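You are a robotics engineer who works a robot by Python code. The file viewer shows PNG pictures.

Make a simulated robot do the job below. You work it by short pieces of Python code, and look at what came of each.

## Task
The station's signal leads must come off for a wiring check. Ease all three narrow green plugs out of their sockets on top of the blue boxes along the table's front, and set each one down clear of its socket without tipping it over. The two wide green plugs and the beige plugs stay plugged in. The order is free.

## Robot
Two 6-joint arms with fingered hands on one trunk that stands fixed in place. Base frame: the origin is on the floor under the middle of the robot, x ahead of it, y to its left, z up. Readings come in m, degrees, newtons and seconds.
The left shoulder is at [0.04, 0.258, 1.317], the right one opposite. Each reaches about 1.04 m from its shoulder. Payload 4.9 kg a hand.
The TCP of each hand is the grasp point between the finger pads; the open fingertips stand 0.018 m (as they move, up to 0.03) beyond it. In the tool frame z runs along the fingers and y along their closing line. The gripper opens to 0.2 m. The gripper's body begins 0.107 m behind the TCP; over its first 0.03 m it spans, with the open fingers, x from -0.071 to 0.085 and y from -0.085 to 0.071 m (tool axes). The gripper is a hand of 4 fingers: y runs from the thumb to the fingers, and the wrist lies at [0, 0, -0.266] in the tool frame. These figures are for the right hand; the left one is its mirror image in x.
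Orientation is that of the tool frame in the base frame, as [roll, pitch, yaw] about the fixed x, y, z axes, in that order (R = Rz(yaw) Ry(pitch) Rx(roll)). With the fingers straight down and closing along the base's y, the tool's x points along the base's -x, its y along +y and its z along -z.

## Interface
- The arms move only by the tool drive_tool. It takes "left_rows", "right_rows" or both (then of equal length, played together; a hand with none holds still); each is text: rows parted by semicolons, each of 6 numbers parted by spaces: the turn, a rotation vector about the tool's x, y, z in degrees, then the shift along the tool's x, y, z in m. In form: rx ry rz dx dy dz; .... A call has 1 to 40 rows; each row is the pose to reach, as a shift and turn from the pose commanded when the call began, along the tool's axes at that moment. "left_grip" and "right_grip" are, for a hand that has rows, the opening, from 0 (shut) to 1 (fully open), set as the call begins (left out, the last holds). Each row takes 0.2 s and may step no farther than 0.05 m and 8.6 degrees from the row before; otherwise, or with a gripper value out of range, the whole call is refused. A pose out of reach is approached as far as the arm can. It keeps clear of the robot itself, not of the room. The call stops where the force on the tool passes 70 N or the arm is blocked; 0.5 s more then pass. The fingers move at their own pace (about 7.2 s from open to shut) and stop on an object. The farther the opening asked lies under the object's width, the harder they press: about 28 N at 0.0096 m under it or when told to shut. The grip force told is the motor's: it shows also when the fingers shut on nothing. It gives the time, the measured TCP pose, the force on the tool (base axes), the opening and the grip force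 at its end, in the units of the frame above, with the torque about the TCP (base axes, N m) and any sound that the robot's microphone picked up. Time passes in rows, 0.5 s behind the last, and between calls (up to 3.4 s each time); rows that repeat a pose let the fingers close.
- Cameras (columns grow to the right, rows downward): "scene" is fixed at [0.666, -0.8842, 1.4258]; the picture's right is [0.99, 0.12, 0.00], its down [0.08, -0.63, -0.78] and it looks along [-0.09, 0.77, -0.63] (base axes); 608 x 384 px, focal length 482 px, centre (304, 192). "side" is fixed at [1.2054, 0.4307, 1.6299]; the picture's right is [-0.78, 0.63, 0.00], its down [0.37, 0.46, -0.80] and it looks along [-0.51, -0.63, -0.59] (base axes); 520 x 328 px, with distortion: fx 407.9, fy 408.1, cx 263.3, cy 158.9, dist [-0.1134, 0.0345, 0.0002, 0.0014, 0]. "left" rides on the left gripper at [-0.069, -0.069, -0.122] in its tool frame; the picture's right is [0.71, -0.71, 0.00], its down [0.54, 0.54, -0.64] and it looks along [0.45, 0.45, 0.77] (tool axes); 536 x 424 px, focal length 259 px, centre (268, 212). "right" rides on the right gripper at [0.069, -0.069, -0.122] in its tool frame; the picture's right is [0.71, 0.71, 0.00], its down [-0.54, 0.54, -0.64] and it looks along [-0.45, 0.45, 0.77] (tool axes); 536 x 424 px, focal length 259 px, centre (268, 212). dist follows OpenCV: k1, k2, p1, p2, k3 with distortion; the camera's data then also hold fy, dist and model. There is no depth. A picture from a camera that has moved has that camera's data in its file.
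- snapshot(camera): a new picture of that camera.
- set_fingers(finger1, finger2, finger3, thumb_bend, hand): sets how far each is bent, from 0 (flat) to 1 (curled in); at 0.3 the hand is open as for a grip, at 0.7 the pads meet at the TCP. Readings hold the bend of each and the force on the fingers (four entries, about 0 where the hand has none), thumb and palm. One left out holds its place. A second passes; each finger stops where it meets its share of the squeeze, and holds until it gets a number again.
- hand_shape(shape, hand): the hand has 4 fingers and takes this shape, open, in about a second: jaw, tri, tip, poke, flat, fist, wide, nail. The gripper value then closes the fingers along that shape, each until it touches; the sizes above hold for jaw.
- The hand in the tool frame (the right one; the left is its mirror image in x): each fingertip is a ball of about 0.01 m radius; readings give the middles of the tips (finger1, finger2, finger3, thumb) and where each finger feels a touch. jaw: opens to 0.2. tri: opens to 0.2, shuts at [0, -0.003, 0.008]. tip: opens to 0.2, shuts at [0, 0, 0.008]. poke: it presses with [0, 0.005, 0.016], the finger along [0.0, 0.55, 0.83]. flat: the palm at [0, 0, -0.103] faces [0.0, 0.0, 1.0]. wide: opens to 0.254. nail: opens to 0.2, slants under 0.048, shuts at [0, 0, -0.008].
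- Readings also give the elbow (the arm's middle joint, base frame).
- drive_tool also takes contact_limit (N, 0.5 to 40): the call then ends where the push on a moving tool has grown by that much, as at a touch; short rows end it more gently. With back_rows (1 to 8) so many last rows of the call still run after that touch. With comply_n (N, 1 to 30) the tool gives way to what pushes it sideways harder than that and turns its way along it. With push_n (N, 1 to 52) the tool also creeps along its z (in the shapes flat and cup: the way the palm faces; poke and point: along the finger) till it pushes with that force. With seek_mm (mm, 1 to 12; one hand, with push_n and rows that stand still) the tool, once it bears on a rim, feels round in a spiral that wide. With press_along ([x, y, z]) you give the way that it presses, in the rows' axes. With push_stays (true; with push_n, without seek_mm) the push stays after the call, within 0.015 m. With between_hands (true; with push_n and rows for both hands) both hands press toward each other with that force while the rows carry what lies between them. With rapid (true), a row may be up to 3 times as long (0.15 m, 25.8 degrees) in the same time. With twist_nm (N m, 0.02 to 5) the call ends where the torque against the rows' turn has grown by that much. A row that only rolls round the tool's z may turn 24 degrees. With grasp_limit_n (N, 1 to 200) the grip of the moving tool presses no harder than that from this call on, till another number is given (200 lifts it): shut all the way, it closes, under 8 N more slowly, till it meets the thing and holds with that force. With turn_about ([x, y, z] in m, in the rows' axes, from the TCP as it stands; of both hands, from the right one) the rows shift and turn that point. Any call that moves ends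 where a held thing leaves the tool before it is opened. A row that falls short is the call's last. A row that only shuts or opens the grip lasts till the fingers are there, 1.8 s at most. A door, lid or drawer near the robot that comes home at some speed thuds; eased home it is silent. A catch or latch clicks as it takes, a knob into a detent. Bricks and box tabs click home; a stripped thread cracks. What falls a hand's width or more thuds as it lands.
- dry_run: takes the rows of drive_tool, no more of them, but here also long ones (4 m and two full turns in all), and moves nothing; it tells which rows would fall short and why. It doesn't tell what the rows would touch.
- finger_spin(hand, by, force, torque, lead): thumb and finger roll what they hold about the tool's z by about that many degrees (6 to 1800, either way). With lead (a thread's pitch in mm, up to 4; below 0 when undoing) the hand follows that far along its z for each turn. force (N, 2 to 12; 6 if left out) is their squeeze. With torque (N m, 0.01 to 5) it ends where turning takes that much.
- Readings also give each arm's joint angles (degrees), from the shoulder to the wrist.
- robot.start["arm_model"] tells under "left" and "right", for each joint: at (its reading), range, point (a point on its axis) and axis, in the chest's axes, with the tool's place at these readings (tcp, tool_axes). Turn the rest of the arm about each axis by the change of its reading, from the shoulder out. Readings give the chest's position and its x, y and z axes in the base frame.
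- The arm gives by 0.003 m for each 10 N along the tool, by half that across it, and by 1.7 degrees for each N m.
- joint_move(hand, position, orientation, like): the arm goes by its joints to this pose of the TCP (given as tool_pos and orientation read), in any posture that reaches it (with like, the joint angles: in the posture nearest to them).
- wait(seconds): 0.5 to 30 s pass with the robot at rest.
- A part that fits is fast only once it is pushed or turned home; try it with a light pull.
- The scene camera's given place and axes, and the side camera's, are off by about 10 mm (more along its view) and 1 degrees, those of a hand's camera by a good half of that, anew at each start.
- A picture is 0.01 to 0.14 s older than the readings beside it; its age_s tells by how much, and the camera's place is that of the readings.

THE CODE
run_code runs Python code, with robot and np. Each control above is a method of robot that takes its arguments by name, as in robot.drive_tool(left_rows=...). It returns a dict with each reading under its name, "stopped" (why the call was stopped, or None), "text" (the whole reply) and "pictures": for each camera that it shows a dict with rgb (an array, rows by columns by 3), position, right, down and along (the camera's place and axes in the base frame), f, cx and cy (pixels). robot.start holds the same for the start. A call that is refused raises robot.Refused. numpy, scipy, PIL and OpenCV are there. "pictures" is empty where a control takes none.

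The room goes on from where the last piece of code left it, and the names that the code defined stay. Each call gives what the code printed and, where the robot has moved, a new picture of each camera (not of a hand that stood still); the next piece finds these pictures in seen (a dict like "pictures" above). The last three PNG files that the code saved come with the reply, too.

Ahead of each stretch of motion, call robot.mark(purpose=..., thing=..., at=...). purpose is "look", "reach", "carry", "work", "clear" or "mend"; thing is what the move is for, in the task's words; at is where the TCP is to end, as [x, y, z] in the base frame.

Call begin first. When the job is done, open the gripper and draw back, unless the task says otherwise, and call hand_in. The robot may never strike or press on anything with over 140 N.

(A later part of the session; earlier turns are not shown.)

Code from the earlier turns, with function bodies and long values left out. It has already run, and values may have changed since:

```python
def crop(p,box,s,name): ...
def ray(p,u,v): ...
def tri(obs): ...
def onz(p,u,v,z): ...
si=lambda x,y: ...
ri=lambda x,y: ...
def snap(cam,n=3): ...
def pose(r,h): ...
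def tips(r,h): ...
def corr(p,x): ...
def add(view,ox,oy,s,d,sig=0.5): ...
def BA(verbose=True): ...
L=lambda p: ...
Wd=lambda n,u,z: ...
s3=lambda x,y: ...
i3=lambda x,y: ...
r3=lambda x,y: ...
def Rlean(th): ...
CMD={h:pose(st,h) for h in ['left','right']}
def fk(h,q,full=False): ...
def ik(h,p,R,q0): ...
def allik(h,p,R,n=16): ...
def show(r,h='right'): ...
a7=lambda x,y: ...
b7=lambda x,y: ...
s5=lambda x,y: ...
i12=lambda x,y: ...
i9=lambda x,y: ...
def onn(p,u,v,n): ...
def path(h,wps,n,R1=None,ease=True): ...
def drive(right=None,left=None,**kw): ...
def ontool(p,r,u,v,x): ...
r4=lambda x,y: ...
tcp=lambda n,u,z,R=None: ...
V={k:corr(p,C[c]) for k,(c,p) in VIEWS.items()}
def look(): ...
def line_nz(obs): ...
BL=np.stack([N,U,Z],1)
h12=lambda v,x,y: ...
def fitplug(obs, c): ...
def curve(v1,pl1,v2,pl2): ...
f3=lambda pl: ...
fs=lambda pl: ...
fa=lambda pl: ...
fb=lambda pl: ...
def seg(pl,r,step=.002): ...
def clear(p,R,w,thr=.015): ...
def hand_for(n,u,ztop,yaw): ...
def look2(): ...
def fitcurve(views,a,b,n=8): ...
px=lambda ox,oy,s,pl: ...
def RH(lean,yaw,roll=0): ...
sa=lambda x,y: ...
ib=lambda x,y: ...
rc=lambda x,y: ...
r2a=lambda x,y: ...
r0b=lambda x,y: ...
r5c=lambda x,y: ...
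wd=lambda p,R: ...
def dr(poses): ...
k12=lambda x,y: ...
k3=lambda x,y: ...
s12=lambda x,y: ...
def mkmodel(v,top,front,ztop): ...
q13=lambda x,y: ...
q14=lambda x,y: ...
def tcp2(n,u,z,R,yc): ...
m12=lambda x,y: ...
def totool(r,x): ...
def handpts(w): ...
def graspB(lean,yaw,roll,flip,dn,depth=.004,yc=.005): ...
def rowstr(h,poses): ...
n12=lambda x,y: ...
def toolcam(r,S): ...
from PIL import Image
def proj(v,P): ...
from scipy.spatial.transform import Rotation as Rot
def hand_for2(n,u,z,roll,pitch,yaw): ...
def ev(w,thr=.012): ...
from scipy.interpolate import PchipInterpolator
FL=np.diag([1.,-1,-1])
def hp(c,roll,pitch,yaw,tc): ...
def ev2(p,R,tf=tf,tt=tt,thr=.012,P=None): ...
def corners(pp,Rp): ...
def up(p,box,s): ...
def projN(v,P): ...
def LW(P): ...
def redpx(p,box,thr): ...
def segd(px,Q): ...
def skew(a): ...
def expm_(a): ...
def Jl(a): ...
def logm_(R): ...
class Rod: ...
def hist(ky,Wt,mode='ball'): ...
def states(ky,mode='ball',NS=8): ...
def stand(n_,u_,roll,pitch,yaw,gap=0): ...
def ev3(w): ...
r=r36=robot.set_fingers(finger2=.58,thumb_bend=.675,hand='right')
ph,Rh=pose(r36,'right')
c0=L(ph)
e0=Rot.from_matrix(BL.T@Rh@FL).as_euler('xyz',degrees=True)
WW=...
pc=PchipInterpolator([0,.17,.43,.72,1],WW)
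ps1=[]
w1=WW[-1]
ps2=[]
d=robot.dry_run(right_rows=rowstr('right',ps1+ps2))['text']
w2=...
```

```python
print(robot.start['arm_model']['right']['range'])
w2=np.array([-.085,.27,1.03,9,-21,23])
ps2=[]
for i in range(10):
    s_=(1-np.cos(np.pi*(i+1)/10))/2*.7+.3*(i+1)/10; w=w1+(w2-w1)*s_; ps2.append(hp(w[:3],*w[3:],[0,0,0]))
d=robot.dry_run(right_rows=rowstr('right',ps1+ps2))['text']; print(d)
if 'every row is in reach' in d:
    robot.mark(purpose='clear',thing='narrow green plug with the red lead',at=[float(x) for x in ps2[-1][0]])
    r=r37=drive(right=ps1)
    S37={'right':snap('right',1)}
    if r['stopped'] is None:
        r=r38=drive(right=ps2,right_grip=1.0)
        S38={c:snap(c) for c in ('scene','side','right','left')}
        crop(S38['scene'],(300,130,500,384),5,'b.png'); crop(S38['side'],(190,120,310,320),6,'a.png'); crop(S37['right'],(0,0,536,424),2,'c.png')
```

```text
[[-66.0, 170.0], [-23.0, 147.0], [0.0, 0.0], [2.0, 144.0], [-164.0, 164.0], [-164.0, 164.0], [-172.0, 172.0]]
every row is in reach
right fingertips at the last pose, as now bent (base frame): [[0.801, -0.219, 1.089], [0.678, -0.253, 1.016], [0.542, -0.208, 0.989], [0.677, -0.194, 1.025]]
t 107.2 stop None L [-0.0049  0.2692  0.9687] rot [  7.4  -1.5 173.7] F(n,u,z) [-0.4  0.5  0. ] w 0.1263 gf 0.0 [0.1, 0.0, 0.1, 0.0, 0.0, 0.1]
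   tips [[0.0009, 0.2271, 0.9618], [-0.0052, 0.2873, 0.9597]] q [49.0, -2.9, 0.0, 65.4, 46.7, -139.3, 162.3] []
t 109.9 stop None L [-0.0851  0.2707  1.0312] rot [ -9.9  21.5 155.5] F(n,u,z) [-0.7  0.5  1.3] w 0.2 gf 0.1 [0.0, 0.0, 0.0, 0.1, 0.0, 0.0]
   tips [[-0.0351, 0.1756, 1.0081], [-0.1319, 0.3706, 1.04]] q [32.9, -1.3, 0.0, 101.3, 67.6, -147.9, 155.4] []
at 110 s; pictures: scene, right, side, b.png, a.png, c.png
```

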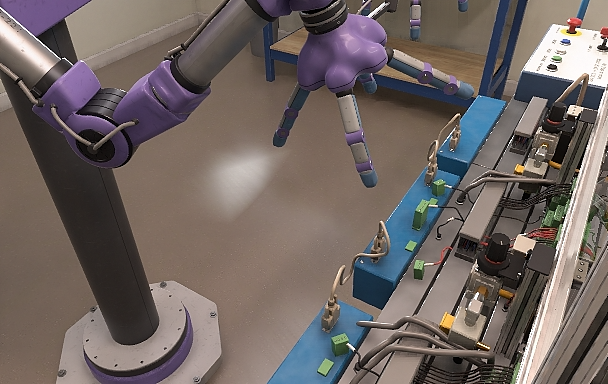

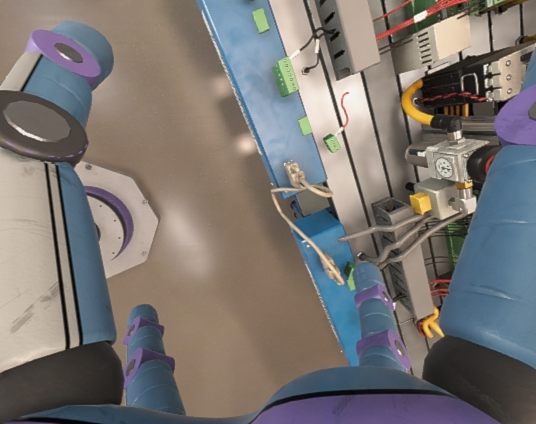

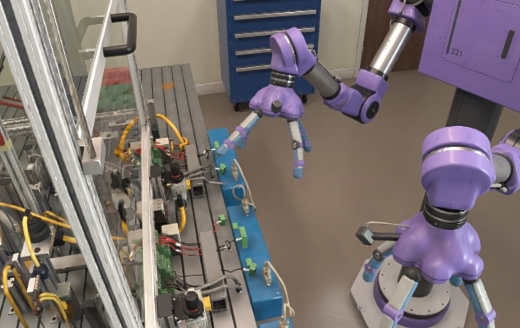

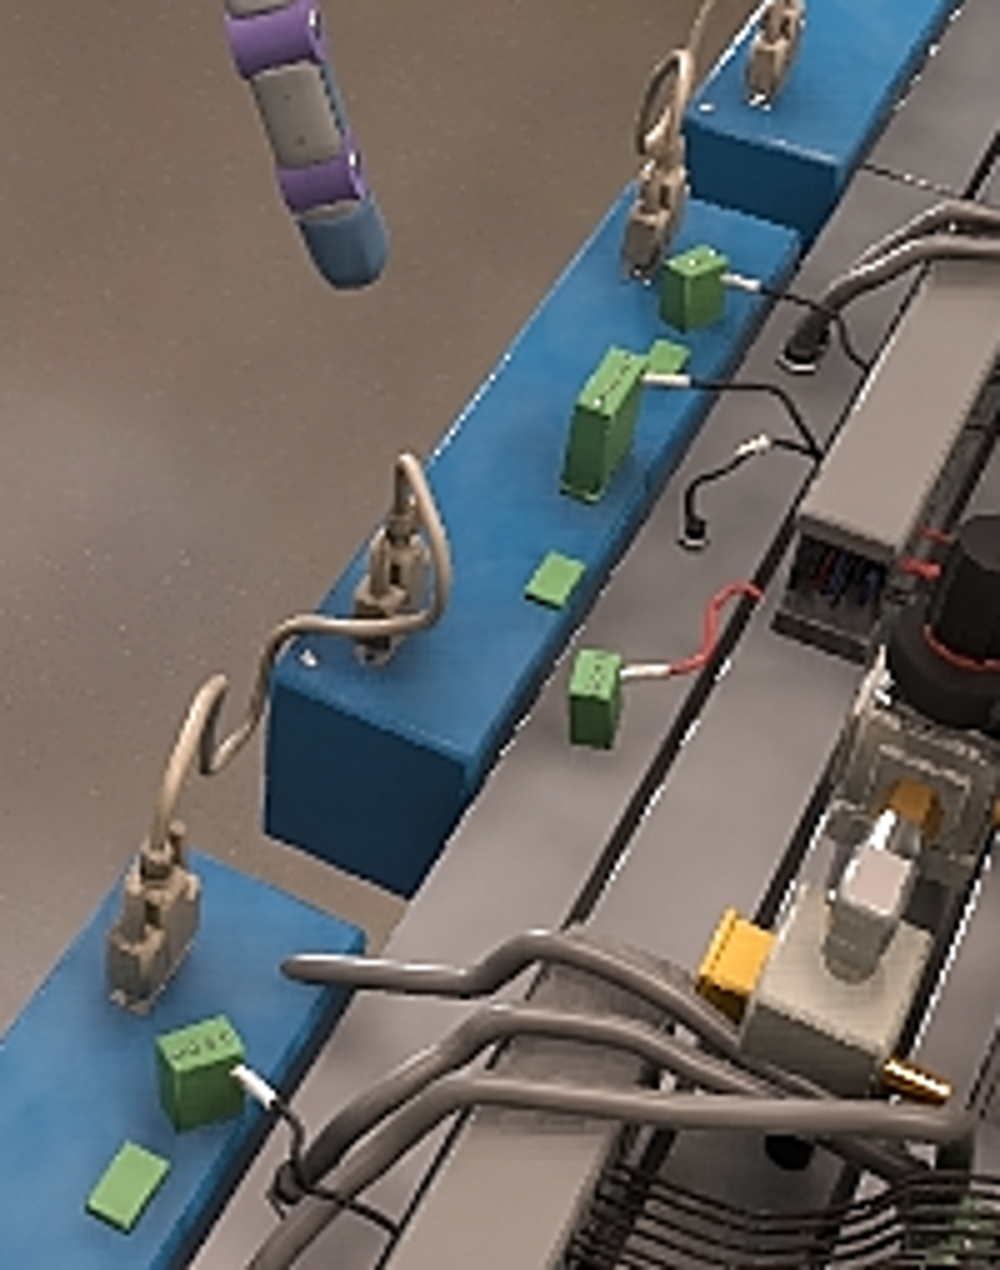

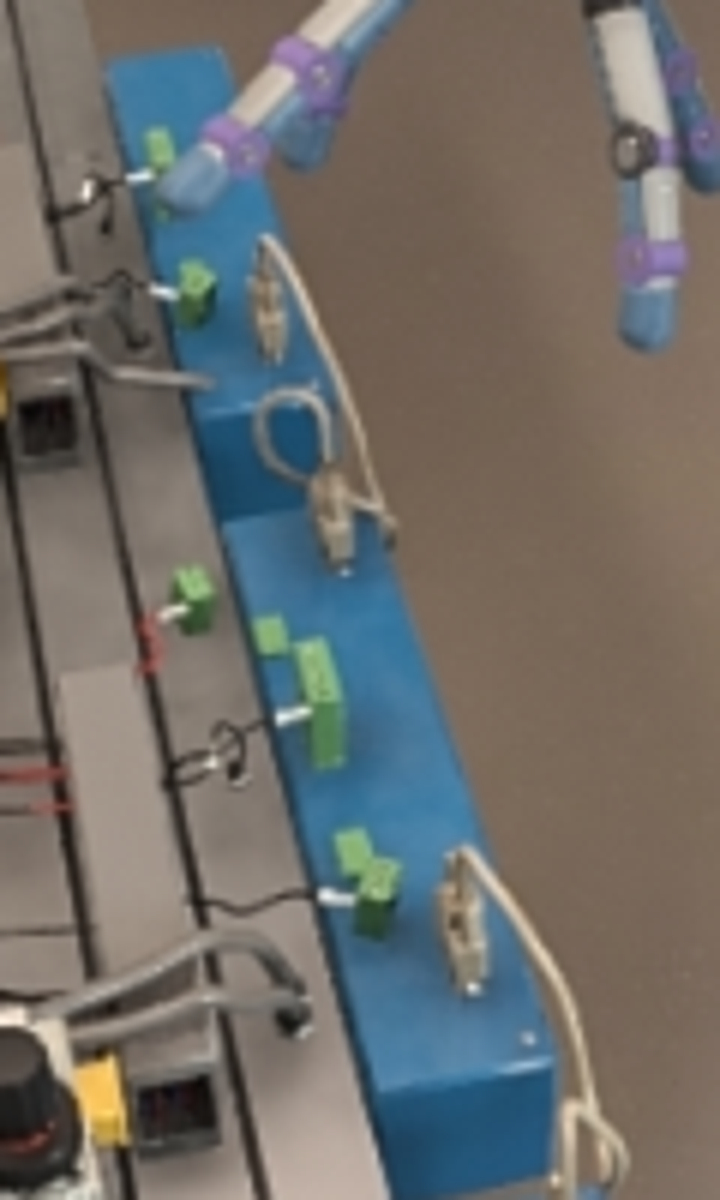

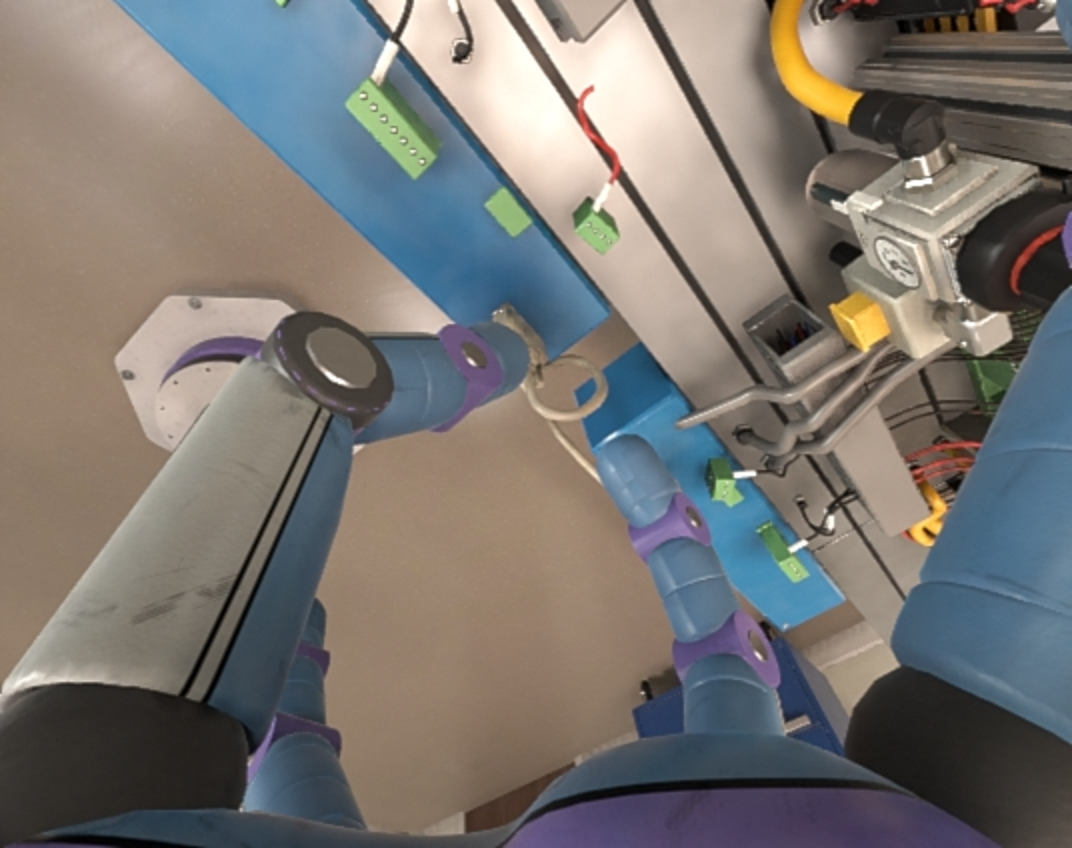

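```python
im=Image.new('RGB',(1600,1016))
im.paste(up(V['sc0'],(300,130,500,384),4),(0,0)); im.paste(up(S38['scene'],(300,130,500,384),4),(800,0)); im.save('a.png')
im=Image.new('RGB',(1600,1040))
im.paste(up(V['si0'],(140,120,300,328),5),(0,0)); im.paste(up(S38['side'],(140,120,300,328),5),(800,0)); im.save('b.png')
crop(S37['right'],(335,205,435,305),10,'c.png')
print(r38['text'])
```

```text
clock: 109.9
left_tool_pos: [0.7663, 0.298, 1.0499]
left_orientation: [171.6, 5.7, 178.9]
left_ft_force: [-0.5, 0.1, -0.7]
left_ft_torque: [-0.05, 0.01, 0.0]
left_grip_width: 0.1998
left_gripper_force: 0.0
left_shape: jaw
left_bend: [0.3, 0.3, 0.3, 0.3]
left_finger forces: [0.1, 0.1, 0.0, 0.0, 0.0, 0.0]
left_fingertips: [[-0.1098, 0.0001, 0.0079], [-0.0004, 0.1102, 0.0076], [0.1114, 0.0002, 0.0079], [-0.0004, -0.1099, 0.0085]]
left_joint angles: [58.5, 0.2, 0.0, 60.1, 51.0, -147.6, 145.2]
left_elbow: [0.3733, 0.2591, 1.1473]
right_tool_pos: [0.6743, -0.2126, 1.0312]
right_orientation: [-170.9, -21.0, -2.2]
right_ft_force: [-0.4, 0.7, 1.3]
right_ft_torque: [-0.01, 0.01, -0.01]
right_grip_width: 0.2
right_gripper_force: 0.1
right_shape: tip
right_bend: [0.0, 0.3, 0.0, 0.3]
right_finger forces: [0.0, 0.0, 0.0, 0.1, 0.0, 0.0]
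right_fingertips: [[0.1458, -0.0001, -0.0131], [0.0, 0.1097, 0.0075], [-0.1456, -0.0008, -0.0126], [-0.0006, -0.1104, 0.0079]]
right_joint angles: [32.9, -1.3, 0.0, 101.3, 67.6, -147.9, 155.4]
right_elbow: [0.2713, -0.2488, 1.0212]
right joints allow a turn about the tool's z of: [10.0, -320.0]
chest position: [-0.0005, 0.0008, 1.3171]
chest axes: [[1.0, 0.0, 0.0], [0.0, 1.0, -0.0001], [0.0, 0.0001, 1.0]]
at 110 s; pictures: a.png, b.png, c.png
```

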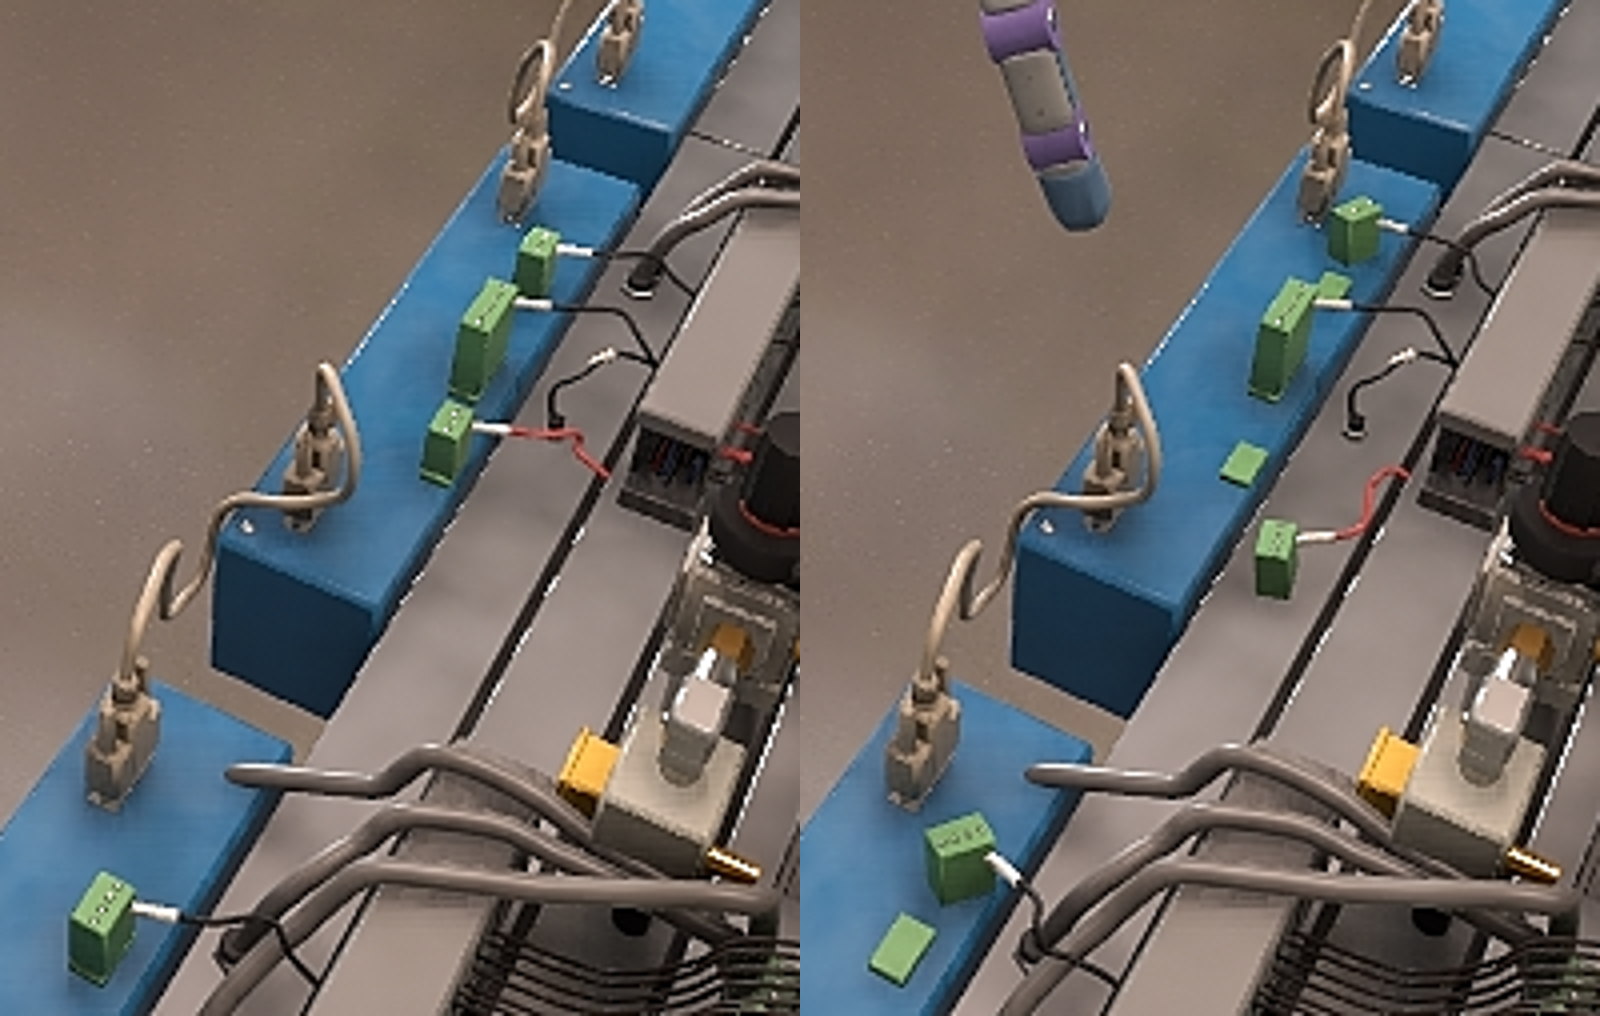

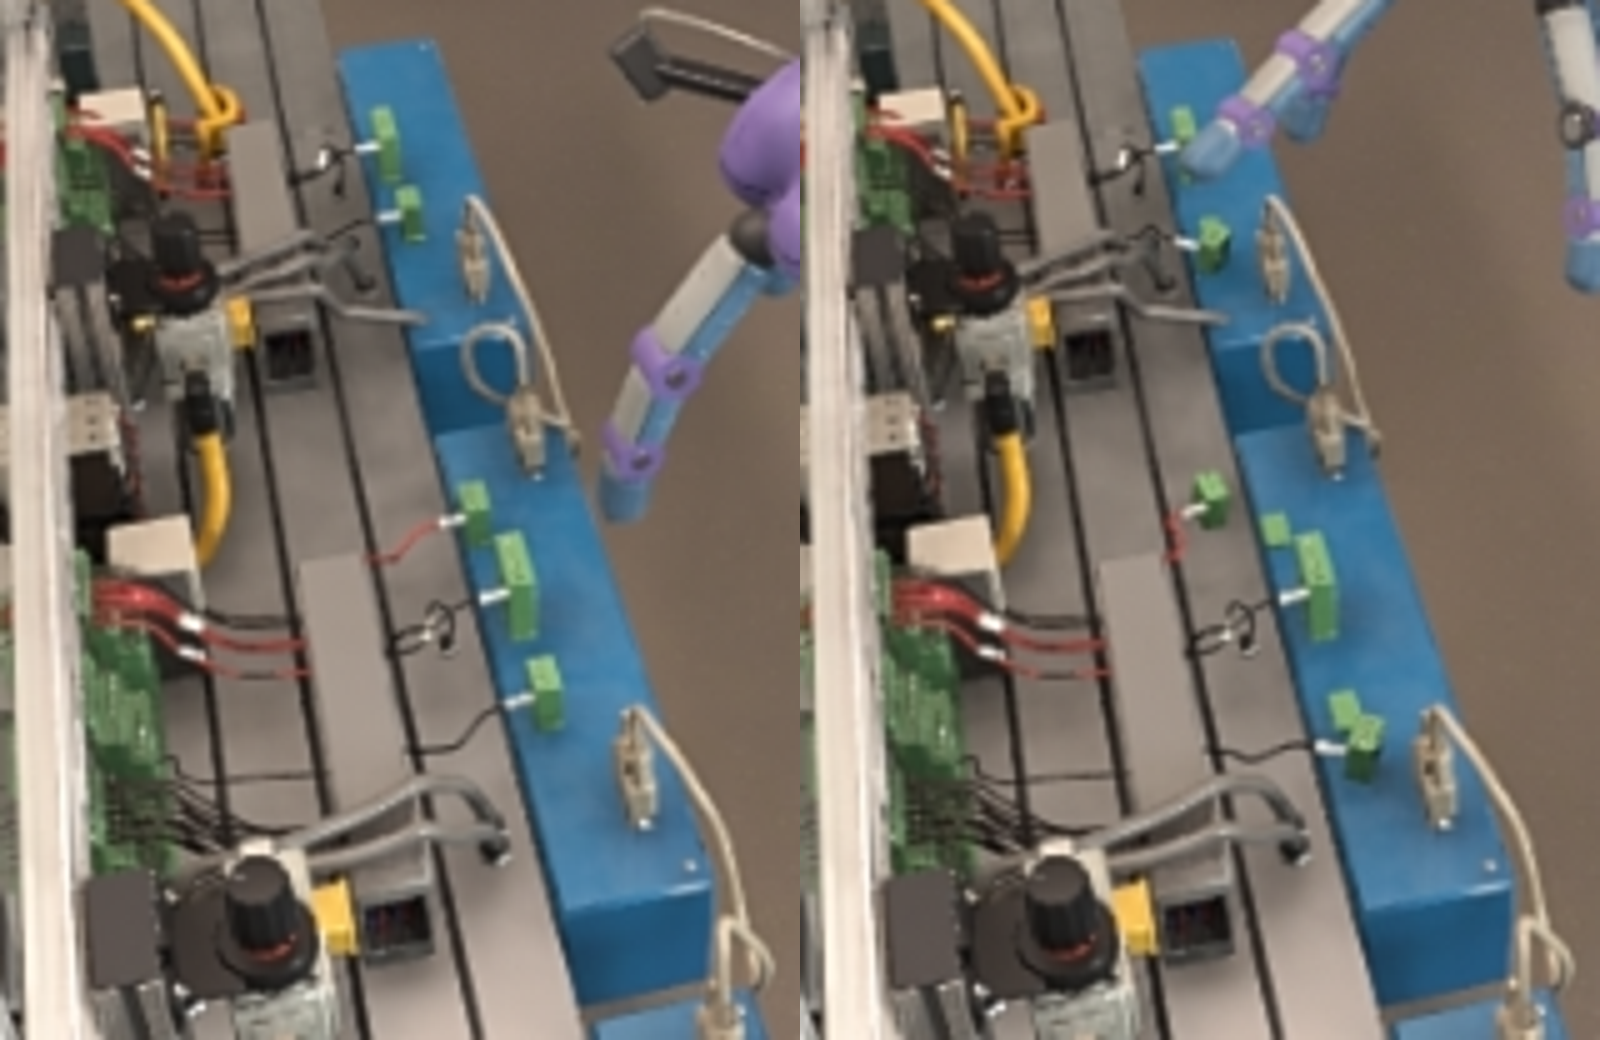

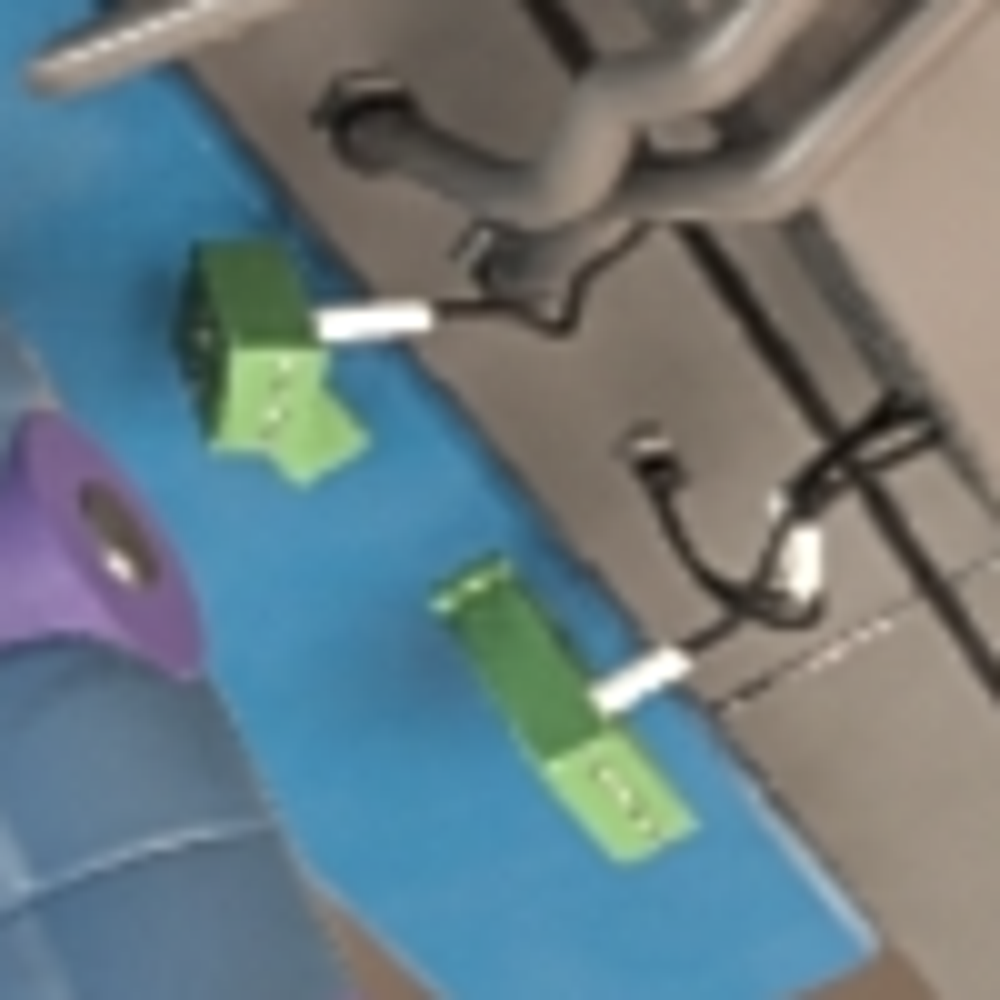

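Request:
hand_in()

```text
Handed in.
```

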